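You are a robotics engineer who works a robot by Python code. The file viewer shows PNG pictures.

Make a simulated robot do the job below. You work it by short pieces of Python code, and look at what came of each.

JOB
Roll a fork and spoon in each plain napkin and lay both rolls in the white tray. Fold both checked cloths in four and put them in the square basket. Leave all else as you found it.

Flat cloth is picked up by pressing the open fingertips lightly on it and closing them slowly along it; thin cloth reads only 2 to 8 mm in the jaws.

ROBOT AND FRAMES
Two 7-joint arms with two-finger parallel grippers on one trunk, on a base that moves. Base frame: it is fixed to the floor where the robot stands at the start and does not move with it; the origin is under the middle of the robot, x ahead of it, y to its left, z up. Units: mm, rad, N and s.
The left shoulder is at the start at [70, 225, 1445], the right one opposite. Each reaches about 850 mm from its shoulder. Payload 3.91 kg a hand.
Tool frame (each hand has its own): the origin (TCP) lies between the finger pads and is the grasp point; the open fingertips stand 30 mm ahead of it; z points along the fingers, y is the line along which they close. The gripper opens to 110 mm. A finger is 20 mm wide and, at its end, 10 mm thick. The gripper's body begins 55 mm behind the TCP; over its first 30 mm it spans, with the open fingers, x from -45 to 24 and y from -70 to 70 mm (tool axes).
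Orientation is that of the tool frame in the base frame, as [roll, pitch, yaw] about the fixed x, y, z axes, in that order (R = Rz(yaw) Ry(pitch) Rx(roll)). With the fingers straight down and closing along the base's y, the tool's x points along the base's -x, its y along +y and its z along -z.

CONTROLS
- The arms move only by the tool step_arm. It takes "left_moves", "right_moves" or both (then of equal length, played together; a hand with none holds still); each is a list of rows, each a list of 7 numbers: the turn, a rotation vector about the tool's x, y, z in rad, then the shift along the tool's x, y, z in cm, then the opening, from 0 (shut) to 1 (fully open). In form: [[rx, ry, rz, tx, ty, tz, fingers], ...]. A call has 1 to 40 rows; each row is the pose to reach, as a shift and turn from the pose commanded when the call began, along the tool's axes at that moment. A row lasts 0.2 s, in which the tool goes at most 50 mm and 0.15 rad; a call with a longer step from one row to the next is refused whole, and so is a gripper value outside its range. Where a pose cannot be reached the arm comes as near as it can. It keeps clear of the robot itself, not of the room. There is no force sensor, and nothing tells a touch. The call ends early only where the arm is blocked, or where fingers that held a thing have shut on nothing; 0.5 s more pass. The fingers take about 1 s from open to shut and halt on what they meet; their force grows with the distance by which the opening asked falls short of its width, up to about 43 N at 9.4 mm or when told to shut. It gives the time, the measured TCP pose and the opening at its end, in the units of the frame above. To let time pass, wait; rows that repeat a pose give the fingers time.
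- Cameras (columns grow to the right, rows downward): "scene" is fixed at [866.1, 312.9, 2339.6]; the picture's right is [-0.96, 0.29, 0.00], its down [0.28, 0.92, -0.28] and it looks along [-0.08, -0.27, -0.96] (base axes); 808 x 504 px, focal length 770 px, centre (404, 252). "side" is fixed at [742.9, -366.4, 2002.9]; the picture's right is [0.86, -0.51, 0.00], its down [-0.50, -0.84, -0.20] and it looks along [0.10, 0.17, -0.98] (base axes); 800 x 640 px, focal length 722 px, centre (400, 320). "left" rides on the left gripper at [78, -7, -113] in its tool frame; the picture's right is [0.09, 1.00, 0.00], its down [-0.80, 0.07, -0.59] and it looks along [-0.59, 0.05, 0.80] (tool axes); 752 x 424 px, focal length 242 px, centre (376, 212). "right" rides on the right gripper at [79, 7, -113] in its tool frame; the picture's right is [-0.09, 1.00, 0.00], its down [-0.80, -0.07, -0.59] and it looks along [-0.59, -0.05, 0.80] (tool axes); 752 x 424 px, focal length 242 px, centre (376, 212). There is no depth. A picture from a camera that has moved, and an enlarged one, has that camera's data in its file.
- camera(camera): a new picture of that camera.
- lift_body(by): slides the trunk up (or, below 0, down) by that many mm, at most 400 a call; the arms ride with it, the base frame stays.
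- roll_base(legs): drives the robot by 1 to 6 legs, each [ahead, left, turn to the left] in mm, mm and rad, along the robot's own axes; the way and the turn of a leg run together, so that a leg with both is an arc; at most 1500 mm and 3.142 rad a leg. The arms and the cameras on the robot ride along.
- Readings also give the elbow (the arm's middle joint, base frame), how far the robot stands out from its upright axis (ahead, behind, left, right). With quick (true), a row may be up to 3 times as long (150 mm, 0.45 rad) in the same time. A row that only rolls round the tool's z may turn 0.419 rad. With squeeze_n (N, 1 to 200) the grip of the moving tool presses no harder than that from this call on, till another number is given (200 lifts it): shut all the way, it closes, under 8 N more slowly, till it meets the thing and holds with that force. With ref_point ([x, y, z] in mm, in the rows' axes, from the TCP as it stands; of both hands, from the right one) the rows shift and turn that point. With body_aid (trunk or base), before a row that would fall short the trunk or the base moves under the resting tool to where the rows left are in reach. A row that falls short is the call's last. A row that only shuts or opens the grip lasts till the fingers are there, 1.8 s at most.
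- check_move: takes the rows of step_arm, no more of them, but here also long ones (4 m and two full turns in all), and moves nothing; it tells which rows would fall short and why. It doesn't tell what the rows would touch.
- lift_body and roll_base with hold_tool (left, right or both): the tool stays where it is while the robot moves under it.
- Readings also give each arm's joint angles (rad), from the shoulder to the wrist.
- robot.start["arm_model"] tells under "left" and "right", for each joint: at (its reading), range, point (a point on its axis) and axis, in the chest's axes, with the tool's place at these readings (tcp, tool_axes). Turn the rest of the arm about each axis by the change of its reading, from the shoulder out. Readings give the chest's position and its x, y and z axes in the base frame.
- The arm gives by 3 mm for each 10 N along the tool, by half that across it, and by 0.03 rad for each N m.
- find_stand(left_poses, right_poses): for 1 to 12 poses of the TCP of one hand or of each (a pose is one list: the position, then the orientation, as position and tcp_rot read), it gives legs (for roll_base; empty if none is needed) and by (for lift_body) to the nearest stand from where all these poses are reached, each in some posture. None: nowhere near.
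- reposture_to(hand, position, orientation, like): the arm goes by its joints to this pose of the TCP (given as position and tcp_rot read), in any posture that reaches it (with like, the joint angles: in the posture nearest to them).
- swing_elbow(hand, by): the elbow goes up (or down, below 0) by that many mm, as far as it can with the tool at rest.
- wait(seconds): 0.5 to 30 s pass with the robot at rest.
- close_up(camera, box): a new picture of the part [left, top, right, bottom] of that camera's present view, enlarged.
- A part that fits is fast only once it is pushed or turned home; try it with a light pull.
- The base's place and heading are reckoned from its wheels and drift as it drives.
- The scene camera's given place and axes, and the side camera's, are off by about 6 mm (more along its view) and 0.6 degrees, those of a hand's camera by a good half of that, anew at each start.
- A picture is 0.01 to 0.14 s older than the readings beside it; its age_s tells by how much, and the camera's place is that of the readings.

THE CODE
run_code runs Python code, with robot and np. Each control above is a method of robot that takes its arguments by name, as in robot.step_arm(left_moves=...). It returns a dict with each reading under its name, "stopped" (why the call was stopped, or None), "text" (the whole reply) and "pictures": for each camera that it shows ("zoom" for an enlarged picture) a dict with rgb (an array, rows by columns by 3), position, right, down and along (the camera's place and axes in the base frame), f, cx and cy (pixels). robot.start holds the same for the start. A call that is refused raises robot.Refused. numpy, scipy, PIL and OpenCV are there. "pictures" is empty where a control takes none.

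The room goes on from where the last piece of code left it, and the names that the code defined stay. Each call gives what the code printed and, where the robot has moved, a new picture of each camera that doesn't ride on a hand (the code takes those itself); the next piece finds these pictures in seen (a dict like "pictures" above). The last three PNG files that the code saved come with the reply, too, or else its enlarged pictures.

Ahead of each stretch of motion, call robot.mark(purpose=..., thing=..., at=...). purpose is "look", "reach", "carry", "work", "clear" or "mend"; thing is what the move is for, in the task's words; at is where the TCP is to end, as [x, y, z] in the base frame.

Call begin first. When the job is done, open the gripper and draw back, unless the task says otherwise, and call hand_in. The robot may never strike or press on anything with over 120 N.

Request:
begin()

```text
The code runs in /workdir/runs/start0.
time: 0.0
left_position: [421.2, 322.2, 928.9]
left_tcp_rot: [3.142, -0.002, 3.142]
left_gripper_width: 110.0
left_joint angles: [-0.056, -0.016, 0.298, 1.618, -0.147, -1.559, -0.152]
left_elbow: [72.0, 226.0, 1144.0]
right_position: [432.9, -97.2, 1031.5]
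right_tcp_rot: [3.142, -0.002, -3.142]
right_gripper_width: 110.0
right_joint angles: [0.014, -0.093, -0.223, 1.803, -0.321, -1.848, 0.538]
right_elbow: [94.0, -193.0, 1147.0]
trunk travel left (down, up): [-940.0, 0.0]
robot x, y, heading: [1.5, 1.8, 0.001]
stands out: [480.0, 260.0, 390.0, 280.0]
chest position: [4.0, 1.0, 1444.8]
chest axes: [[1.0, 0.0, -0.0028], [0.0, 1.0, -0.0007], [0.0028, 0.0007, 1.0]]
at 0 s; pictures: scene, side
```

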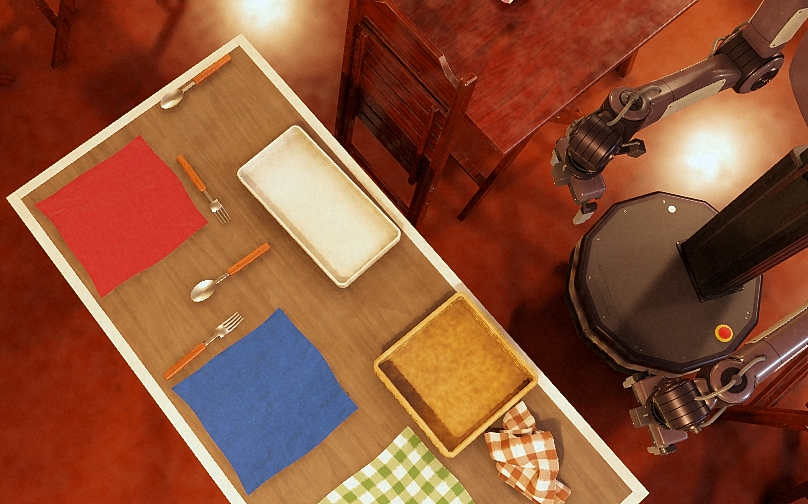

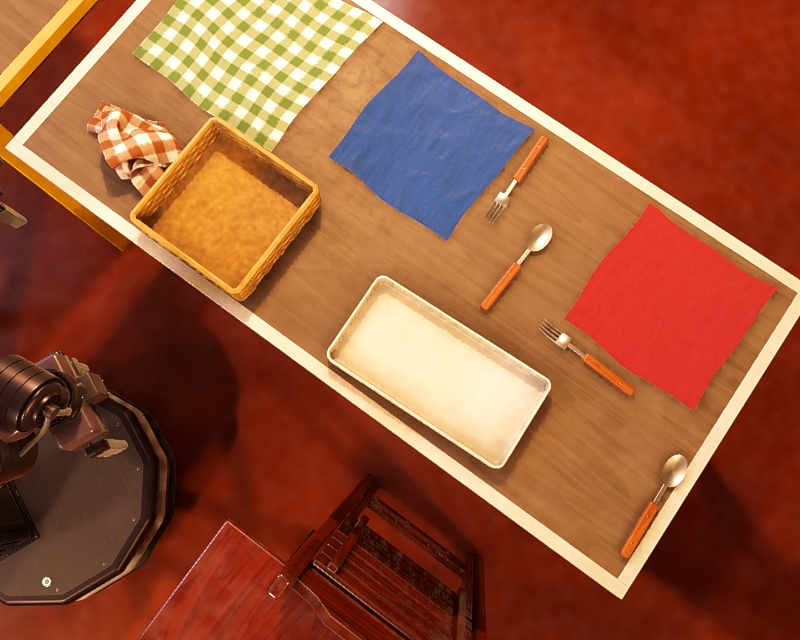

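```python
import numpy as np, json
from PIL import Image
st=robot.start
print(st.keys())
for k,v in st.items():
    if k not in('pictures',): print(k, v)
for k,p in st['pictures'].items():
    print(k,{a:b for a,b in p.items() if a!='rgb'})
    Image.fromarray(p['rgb']).resize((p['rgb'].shape[1]*2,p['rgb'].shape[0]*2),Image.LANCZOS).save(f'{k}.png')
```

```text
dict_keys(['stopped', 'text', 'time', 'left_position', 'left_tcp_rot', 'left_gripper_width', 'left_joint angles', 'left_elbow', 'right_position', 'right_tcp_rot', 'right_gripper_width', 'right_joint angles', 'right_elbow', 'trunk travel left (down, up)', 'robot x, y, heading', 'stands out', 'chest position', 'chest axes', 'pictures', 'arm_model'])
stopped None
text time: 0.0
left_position: [421.2, 322.2, 928.9]
left_tcp_rot: [3.142, -0.002, 3.142]
left_gripper_width: 110.0
left_joint angles: [-0.056, -0.016, 0.298, 1.618, -0.147, -1.559, -0.152]
left_elbow: [72.0, 226.0, 1144.0]
right_position: [432.9, -97.2, 1031.5]
right_tcp_rot: [3.142, -0.002, -3.142]
right_gripper_width: 110.0
right_joint angles: [0.014, -0.093, -0.223, 1.803, -0.321, -1.848, 0.538]
right_elbow: [94.0, -193.0, 1147.0]
trunk travel left (down, up): [-940.0, 0.0]
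robot x, y, heading: [1.5, 1.8, 0.001]
stands out: [480.0, 260.0, 390.0, 280.0]
chest position: [4.0, 1.0, 1444.8]
chest axes: [[1.0, 0.0, -0.0028], [0.0, 1.0, -0.0007], [0.0028, 0.0007, 1.0]]
time 0.0
left_position [421.2, 322.2, 928.9]
left_tcp_rot [3.142, -0.002, 3.142]
left_gripper_width 110.0
left_joint angles [-0.056, -0.016, 0.298, 1.618, -0.147, -1.559, -0.152]
left_elbow [72.0, 226.0, 1144.0]
right_position [432.9, -97.2, 1031.5]
right_tcp_rot [3.142, -0.002, -3.142]
right_gripper_width 110.0
right_joint angles [0.014, -0.093, -0.223, 1.803, -0.321, -1.848, 0.538]
right_elbow [94.0, -193.0, 1147.0]
trunk travel left (down, up) [-940.0, 0.0]
robot x, y, heading [1.5, 1.8, 0.001]
stands out [480.0, 260.0, 390.0, 280.0]
chest position [4.0, 1.0, 1444.8]
chest axes [[1.0, 0.0, -0.0028], [0.0, 1.0, -0.0007], [0.0028, 0.0007, 1.0]]
arm_model {'left': {'at': [-0.05637, -0.01588, 0.29932, 1.61862, -0.14713, -1.5584, -0.15219], 'range': [[-1.15192, 2.96706], [-0.40143, 2.56563], [-2.56563, 2.56563], [0.03491, 2.51327], [-1.46608, 1.46608], [-2.00713, 2.00713], [-3.00197, 3.00197]], 'point': [[66.0, 154.0, 0.5], [66.0, 224.0, 0.5], [61.1, 222.6, -89.3], [69.0, 225.3, -300.1], [341.1, 309.4, -322.4], [415.2, 320.8, -323.0], [415.5, 320.8, -378.0]], 'axis': [[0.0, -1.0, -0.0007], [0.9986, 0.0, -0.0536], [0.0536, 0.0153, 0.9984], [0.2952, -0.9554, -0.0012], [0.0079, 0.0011, 1.0], [0.1519, -0.9884, -0.0001], [-0.0043, -0.0007, 1.0]], 'slides': [False, False, False, False, False, False, False], 'tcp': [416.0, 320.9, -513.0], 'tool_axes': [[-1.0, -0.0003, -0.0043], [-0.0003, 1.0, 0.0007], [0.0043, 0.0007, -1.0]]}, 'right': {'at': [0.01344, -0.0918, -0.2241, 1.8024, -0.32149, -1.84795, 0.53686], 'range': [[-1.15192, 2.96706], [-0.40143, 2.56563], [-2.56563, 2.56563], [0.03491, 2.51327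], [-1.46608, 1.46608], [-2.00713, 2.00713], [-3.00197, 3.00197]], 'point': [[66.0, -156.0, 0.3], [66.0, -226.0, 0.2], [67.4, -217.7, -89.4], [90.3, -193.9, -297.7], [364.4, -135.7, -241.7], [426.3, -98.9, -220.9], [426.5, -98.8, -275.9]], 'axis': [[0.0, -1.0, -0.0007], [-0.9999, 0.0, -0.0163], [0.0162, 0.0924, -0.9956], [0.2237, -0.9708, -0.0865], [0.2394, 0.1407, -0.9607], [0.5109, -0.8597, 0.0014], [0.0043, 0.0009, -1.0]], 'slides': [False, False, False, False, False, False, False], 'tcp': [427.1, -98.7, -410.9], 'tool_axes': [[-1.0, 0.0006, -0.0043], [0.0006, 1.0, 0.0009], [0.0043, 0.0009, -1.0]]}}
scene {'position': array([ 866.1,  312.9, 2339.6]), 'right': array([-0.9557,  0.2943,  0.    ]), 'down': array([ 0.2821,  0.9162, -0.2847]), 'along': array([-0.0838, -0.2721, -0.9586]), 'f': 770.4, 'cx': 404.0, 'cy': 252.0, 'age_s': 0.016}
right {'position': array([ 354.9,  -90.2, 1145.1]), 'right': array([ 0.0898,  0.996 , -0.0016]), 'down': array([ 0.8013, -0.0713,  0.594 ]), 'along': array([ 0.5915, -0.0545, -0.8044]), 'f': 242.3, 'cx': 376.0, 'cy': 212.0, 'age_s': 0.025}
left {'position': array([ 343. ,  315.4, 1042.7]), 'right': array([-0.0873,  0.9962, -0.0015]), 'down': array([0.8016, 0.0712, 0.5937]), 'along': array([ 0.5915,  0.0506, -0.8047]), 'f': 242.3, 'cx': 376.0, 'cy': 212.0, 'age_s': 0.027}
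side {'position': array([ 742.9, -366.4, 2002.9]), 'right': array([ 0.8581, -0.5136,  0.    ]), 'down': array([-0.5032, -0.8407, -0.2003]), 'along': array([ 0.1028,  0.1718, -0.9797]), 'f': 722.3, 'cx': 400.0, 'cy': 320.0, 'age_s': 0.048}
at 0 s; pictures: right.png, left.png, side.png
```

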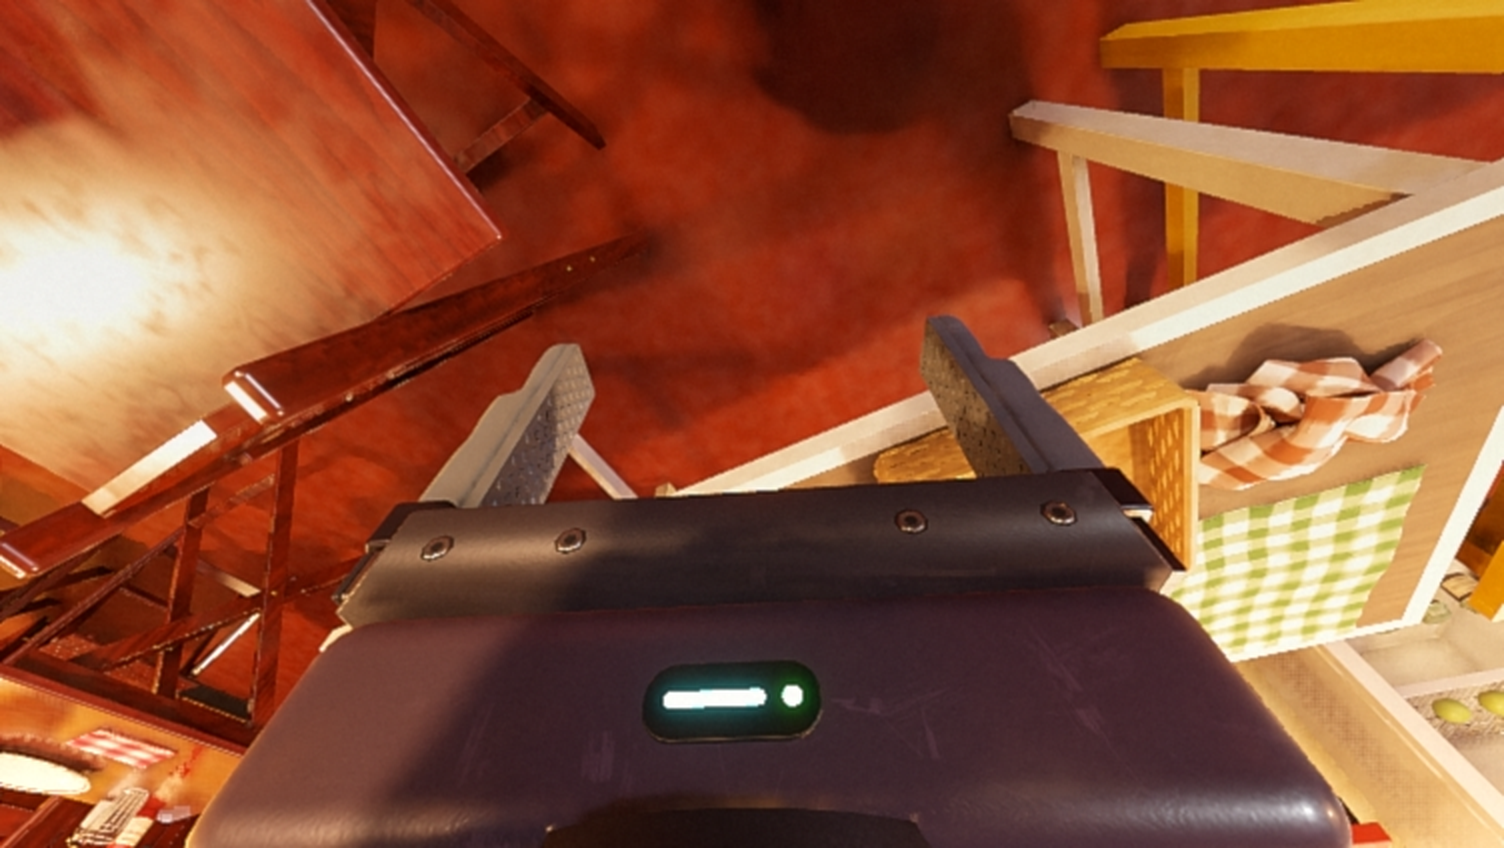

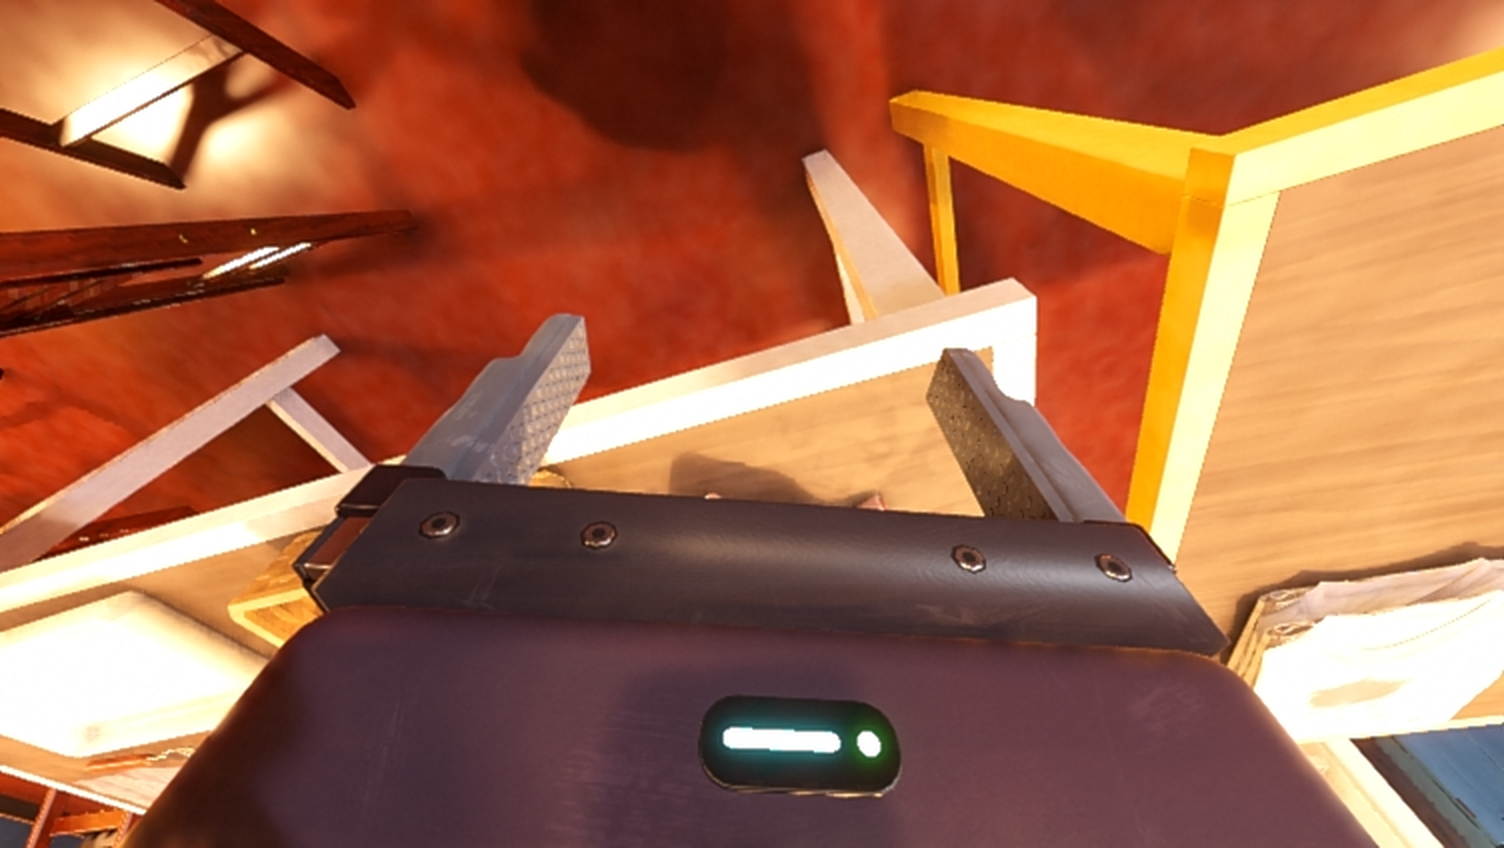

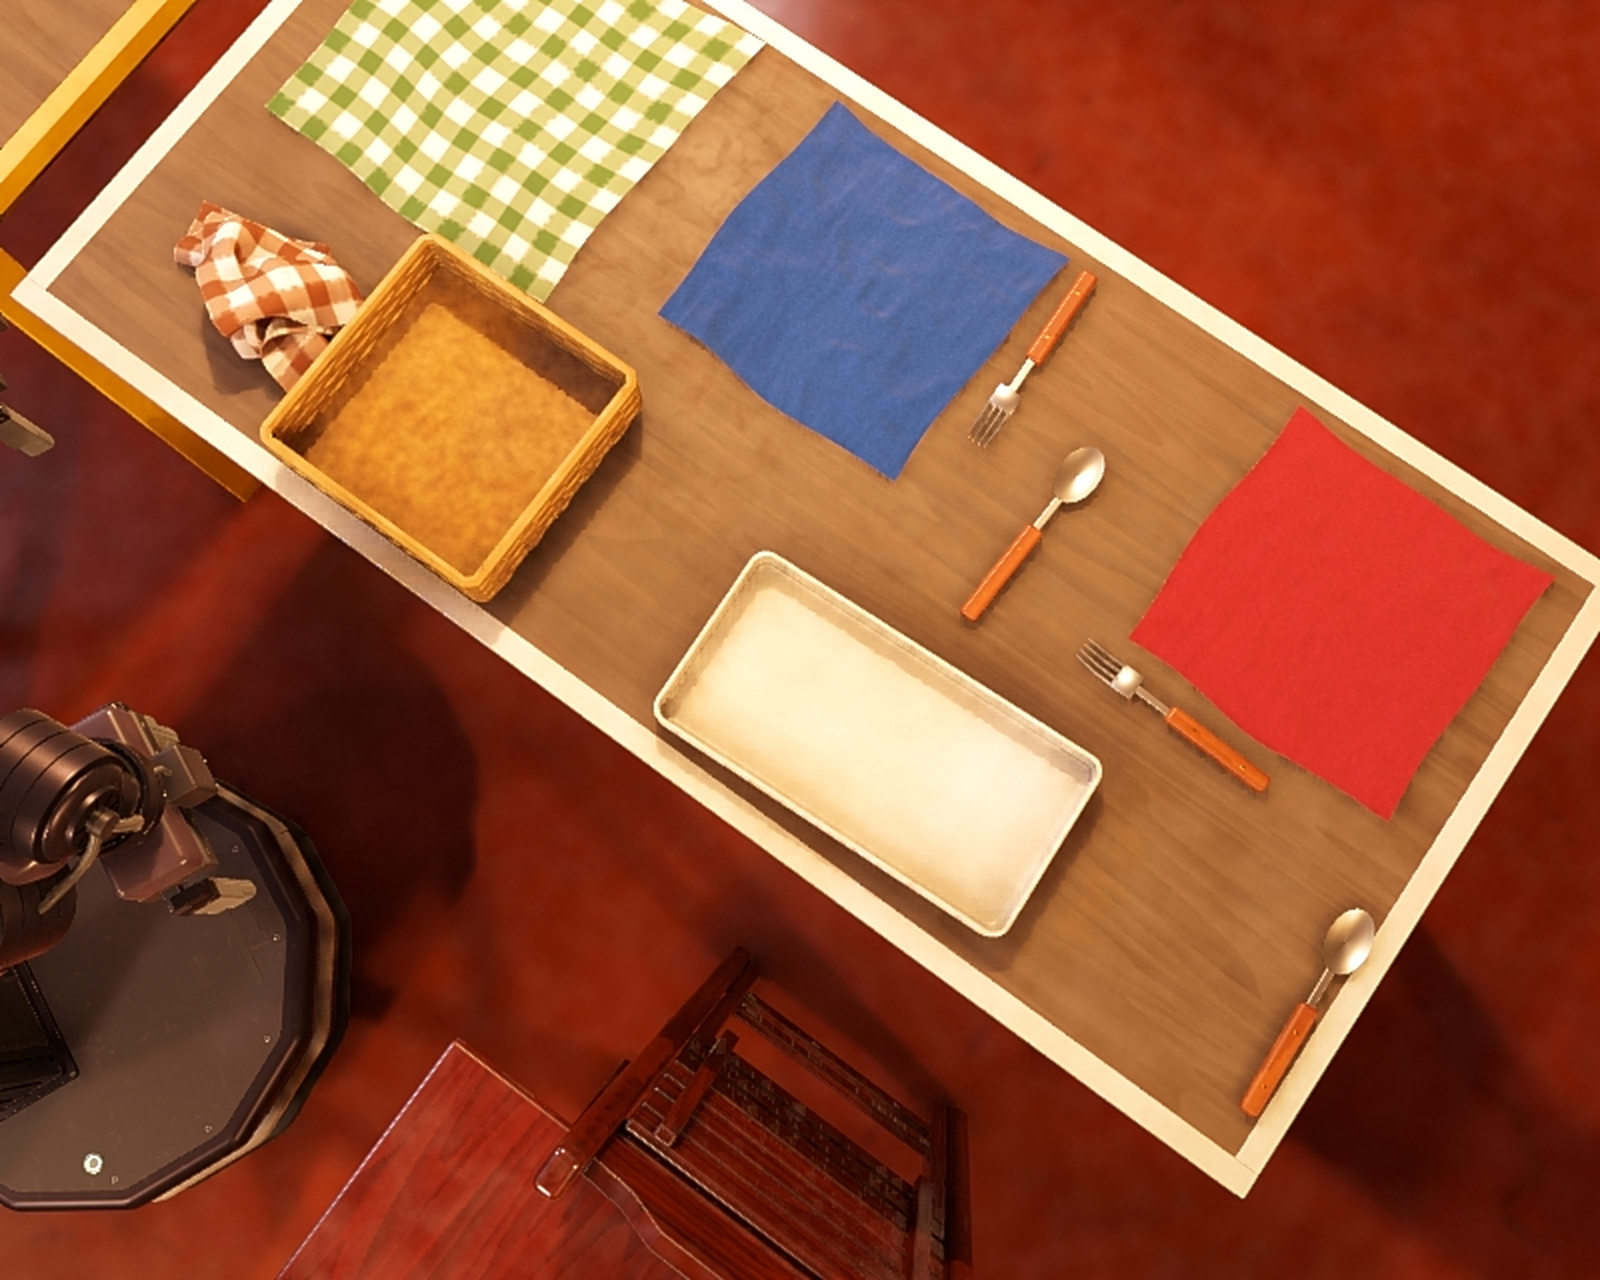

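```python
import cv2
from scipy.spatial.transform import Rotation as Rot
def ray(p,u,v):
    d=p['along']+p['right']*(u-p['cx'])/p['f']+p['down']*(v-p['cy'])/p['f']
    return np.array(p['position'],float),d/np.linalg.norm(d)
def onz(p,u,v,z):
    o,d=ray(p,u,v); return o+d*(z-o[2])/d[2]
def proj(p,X):
    X=np.asarray(X,float)-p['position']
    zc=X@p['along']
    return np.stack([p['cx']+p['f']*(X@p['right'])/zc,p['cy']+p['f']*(X@p['down'])/zc],-1)
def tri(obs):
    A=np.zeros((3,3));b=np.zeros(3);rs=[]
    for p,u,v in obs:
        o,d=ray(p,u,v);M=np.eye(3)-np.outer(d,d);A+=M;b+=M@o;rs.append((o,M))
    X=np.linalg.solve(A,b)
    return X,[round(float(np.linalg.norm(M@(X-o))),1) for o,M in rs]
np.set_printoptions(precision=1,suppress=True,linewidth=160)
S0=st['pictures']['scene'];D0=st['pictures']['side']
pairs={'tabcorner':((241,34),(622,599)),'red1':((139.5,135),(695,409.5)),'red2':((208,223),(565,318)),'red3':((102,297),(650,203)),'red4':((36,205),(777,289)),
'blue1':((280,307),(447,240)),'blue2':((358,408),(330,157)),'blue3':((248,494),(418,50.5)),'blue4':((172,388),(534,129)),'green':((408,427),(272,151)),
'corner2':((647,492),(5,147))}
for k,(a,b) in pairs.items():
    print(k,*tri([(S0,*a),(D0,*b)]))
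Image.fromarray(S0['rgb']).resize((1616,1008),Image.LANCZOS).save('scene.png')
```

```text
tabcorner [ 933.9 -712.8  823.3] [1.2, 1.2]
red1 [1198.8 -532.1  830.1] [0.5, 0.5]
red2 [1104.5 -297.8  822.4] [0.4, 0.4]
red3 [1342.  -204.9  825.9] [1.1, 1.1]
red4 [1436.6 -439.6  827.1] [0.8, 0.8]
blue1 [1006.4  -80.9  822.8] [0.7, 0.7]
blue2 [912.  156.6 814.8] [0.3, 0.3]
blue3 [1151.5  249.8  822.6] [1.7, 1.7]
blue4 [1246.9   14.   822.6] [0.8, 0.8]
green [829.8 219.7 813.3] [0.5, 0.5]
corner2 [431.  467.6 814.2] [1.9, 1.9]
at 0 s; pictures: scene.png
```

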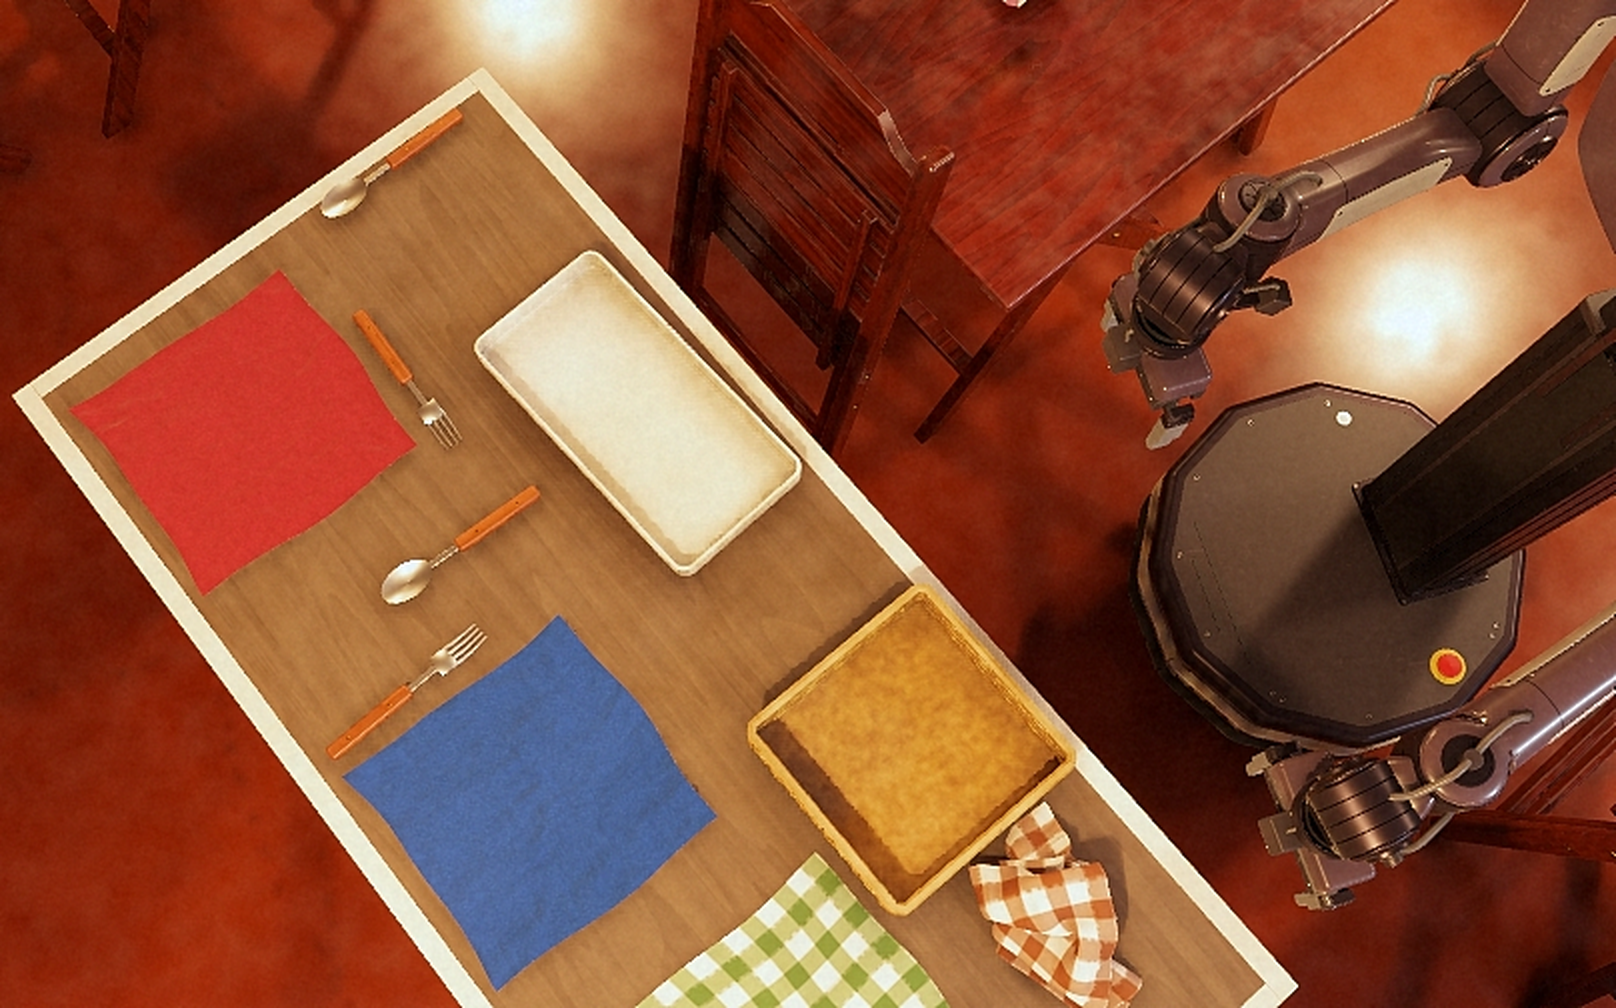

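```python
from PIL import ImageDraw
TH=np.arctan2(503,1180.5)
E1=np.array([np.cos(TH),np.sin(TH),0]);E2=np.array([-np.sin(TH),np.cos(TH),0]);EZ=np.array([0,0,1.])
def T2B(a,b,z=820): return E1*a+E2*b+EZ*z
def B2T(X): X=np.asarray(X,float);return np.array([X@E1,X@E2,X[2]])
def ortho(p,z,a0,a1,b0,b1,s=1.0,grid=100,name=None):
    # table frame a (away, up in image), b (left). image right = -b
    H=int((a1-a0)*s);W=int((b1-b0)*s)
    aa=a1-(np.arange(H)+.5)/s;bb=b1-(np.arange(W)+.5)/s
    B,A=np.meshgrid(bb,aa)
    X=A[...,None]*E1+B[...,None]*E2+EZ*z
    uv=proj(p,X)-0.5
    zc=(X-p['position'])@p['along']
    uv[zc<=0]=-10
    im=cv2.remap(p['rgb'],uv[...,0].astype('f4'),uv[...,1].astype('f4'),cv2.INTER_CUBIC)
    I=Image.fromarray(im)
    if grid:
        d=ImageDraw.Draw(I,'RGBA')
        for a in range(int(np.ceil(a0/grid))*grid,int(a1)+1,grid):
            y=(a1-a)*s;d.line([(0,y),(W,y)],fill=(0,255,255,70));d.text((2,y),str(a),fill=(0,255,255,255))
        for b in range(int(np.ceil(b0/grid))*grid,int(b1)+1,grid):
            x=(b1-b)*s;d.line([(x,0),(x,H)],fill=(0,255,255,70));d.text((x+2,2),str(b),fill=(0,255,255,255))
    if name:I.save(name)
    return I
print(np.degrees(TH),B2T([431,468,814]),B2T([934,-713,823]))
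ortho(D0,820,400,1350,-1150,450,1.0,name='o1.png');ortho(S0,820,400,1350,-1150,450,1.0,name='o2.png')
ortho(S0,0,-600,2200,-2200,900,0.5,grid=200,name='o3.png')
```

```text
23.07840000383429 [580.  261.6 814. ] [  579.8 -1022.1   823. ]
at 0 s; pictures: o1.png, o2.png, o3.png
```

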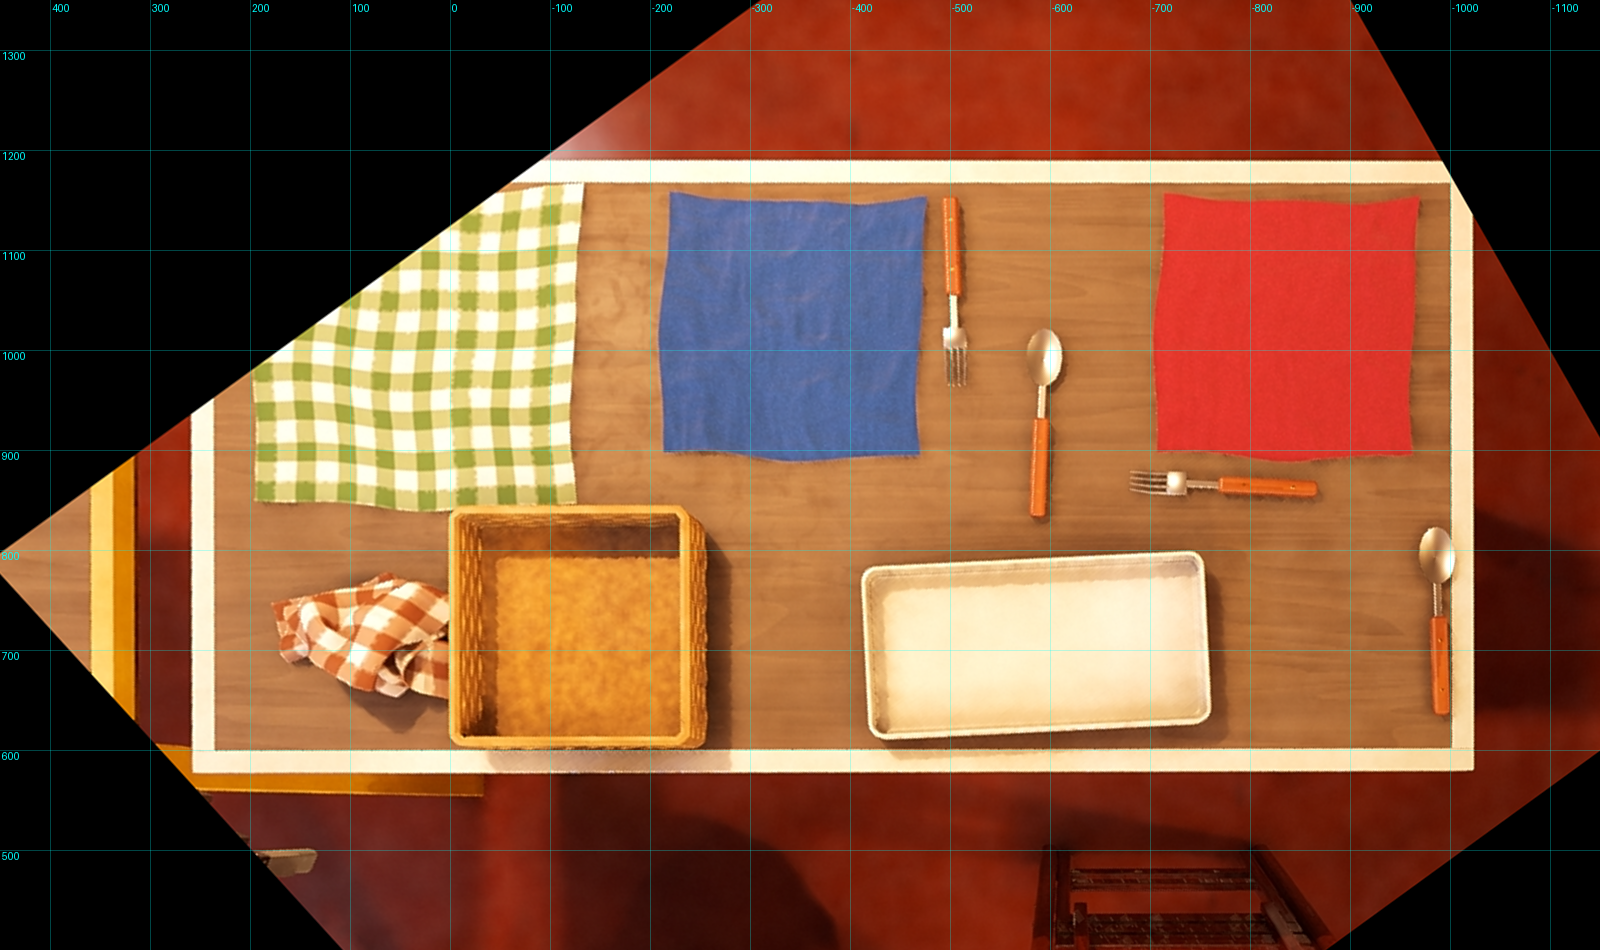

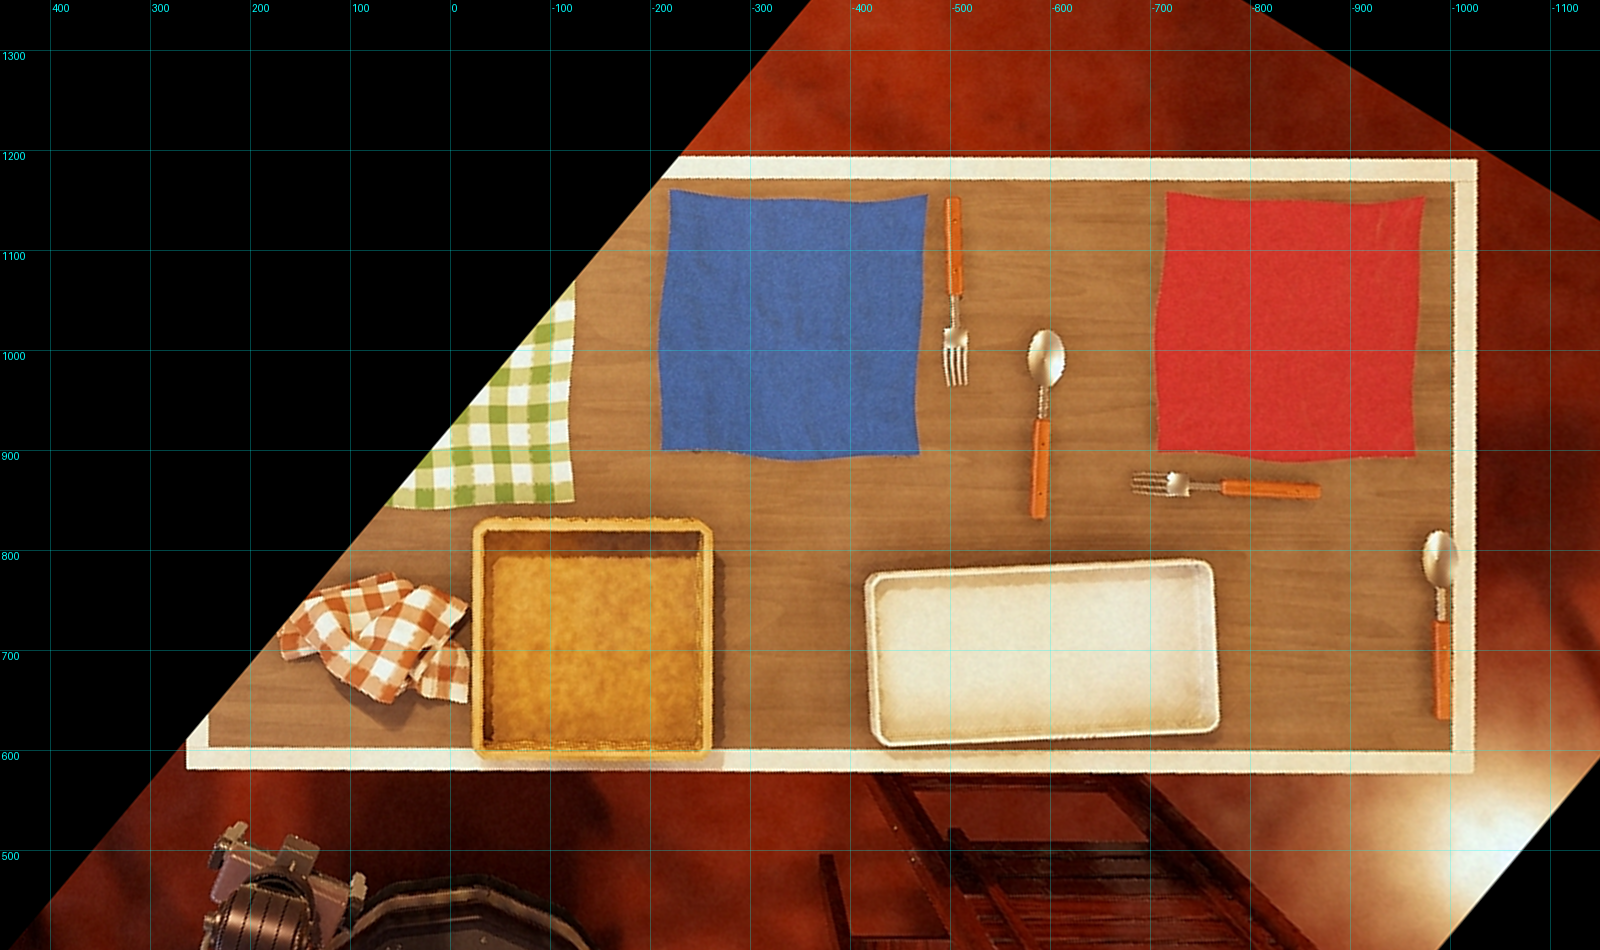

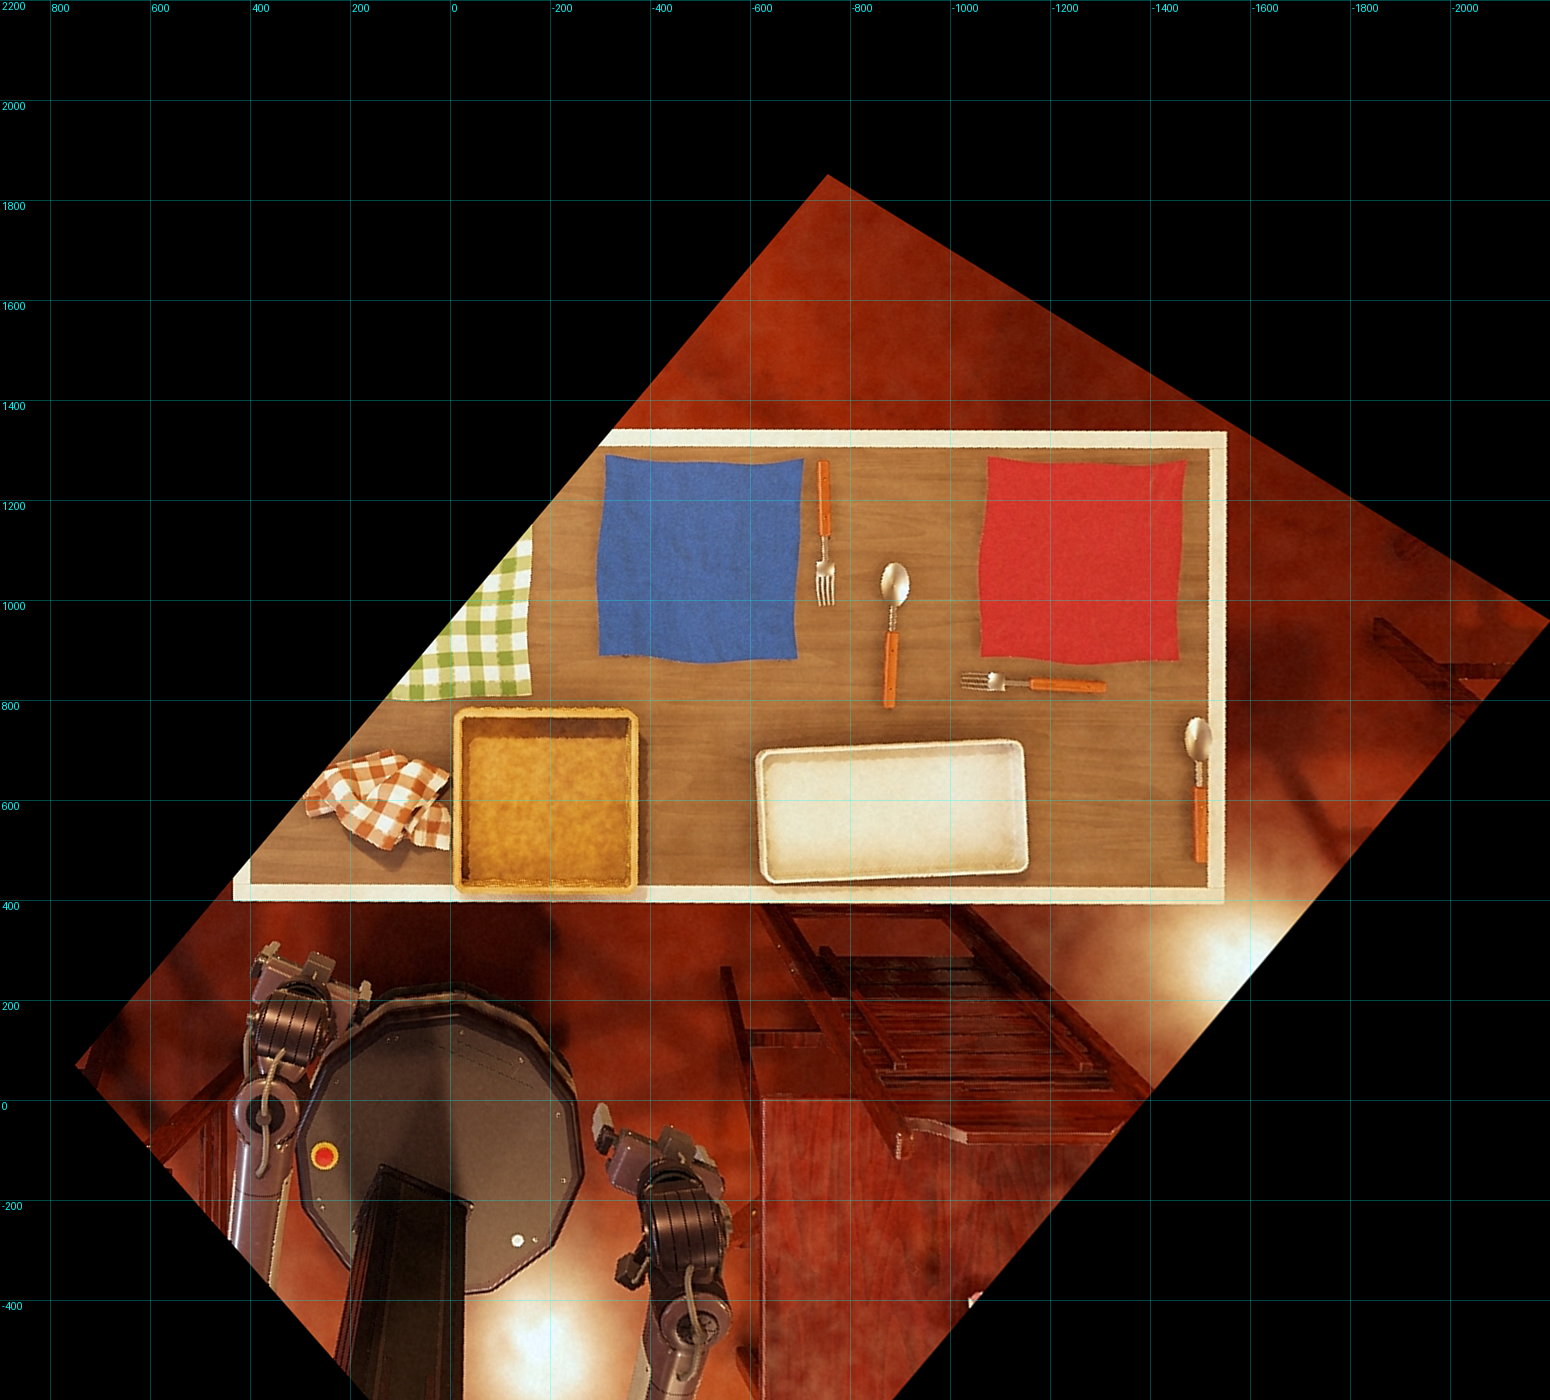

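```python
L0=st['pictures']['left'];R0=st['pictures']['right']
r=robot.close_up(camera='right',box=[560,230,752,424]);Image.fromarray(r['pictures']['zoom']['rgb']).save('z1.png');print(r['pictures']['zoom']['rgb'].shape,{a:b for a,b in r['pictures']['zoom'].items() if a!='rgb'})
r=robot.close_up(camera='right',box=[0,230,192,424]);Image.fromarray(r['pictures']['zoom']['rgb']).save('z2.png')
r=robot.close_up(camera='left',box=[560,230,752,424]);Image.fromarray(r['pictures']['zoom']['rgb']).save('z3.png')
```

```text
(424, 752, 3) {'position': array([ 354.9,  -90.2, 1145.1]), 'right': array([ 0.1,  1. , -0. ]), 'down': array([ 0.8, -0.1,  0.6]), 'along': array([ 0.6, -0.1, -0.8]), 'f': 529.6, 'cx': -69.8, 'cy': -39.3, 'age_s': 0.025}
at 0 s; pictures: z1.png, z2.png, z3.png
```

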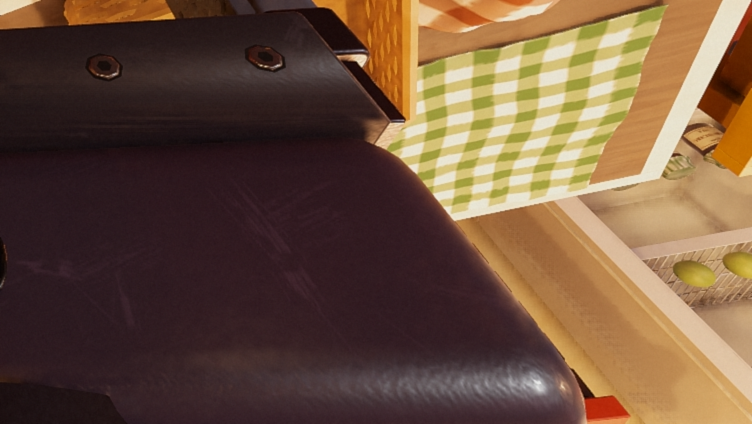

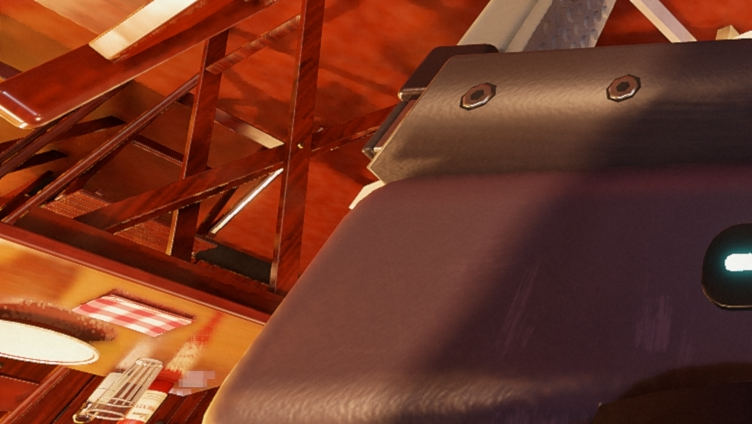

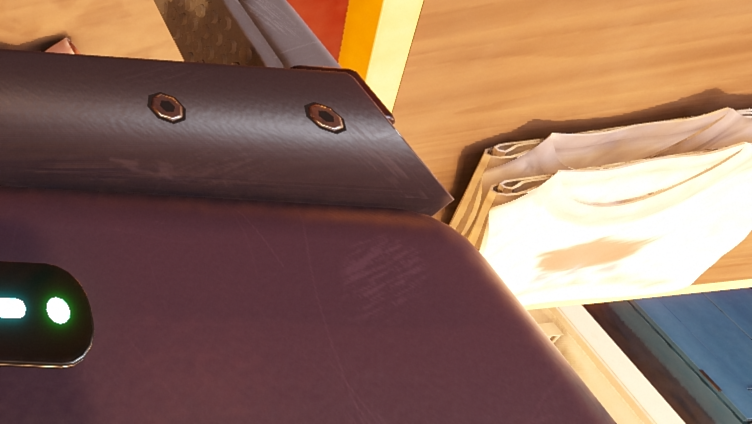

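```python
ortho(L0,0,-600,2600,-2200,2200,0.35,grid=200,name='o1.png');ortho(R0,0,-600,2600,-2200,2200,0.35,grid=200,name='o2.png')
ortho(L0,820,0,2000,-1200,1500,0.5,grid=200,name='o3.png')
```

```text
at 0 s; pictures: o1.png, o2.png, o3.png
```

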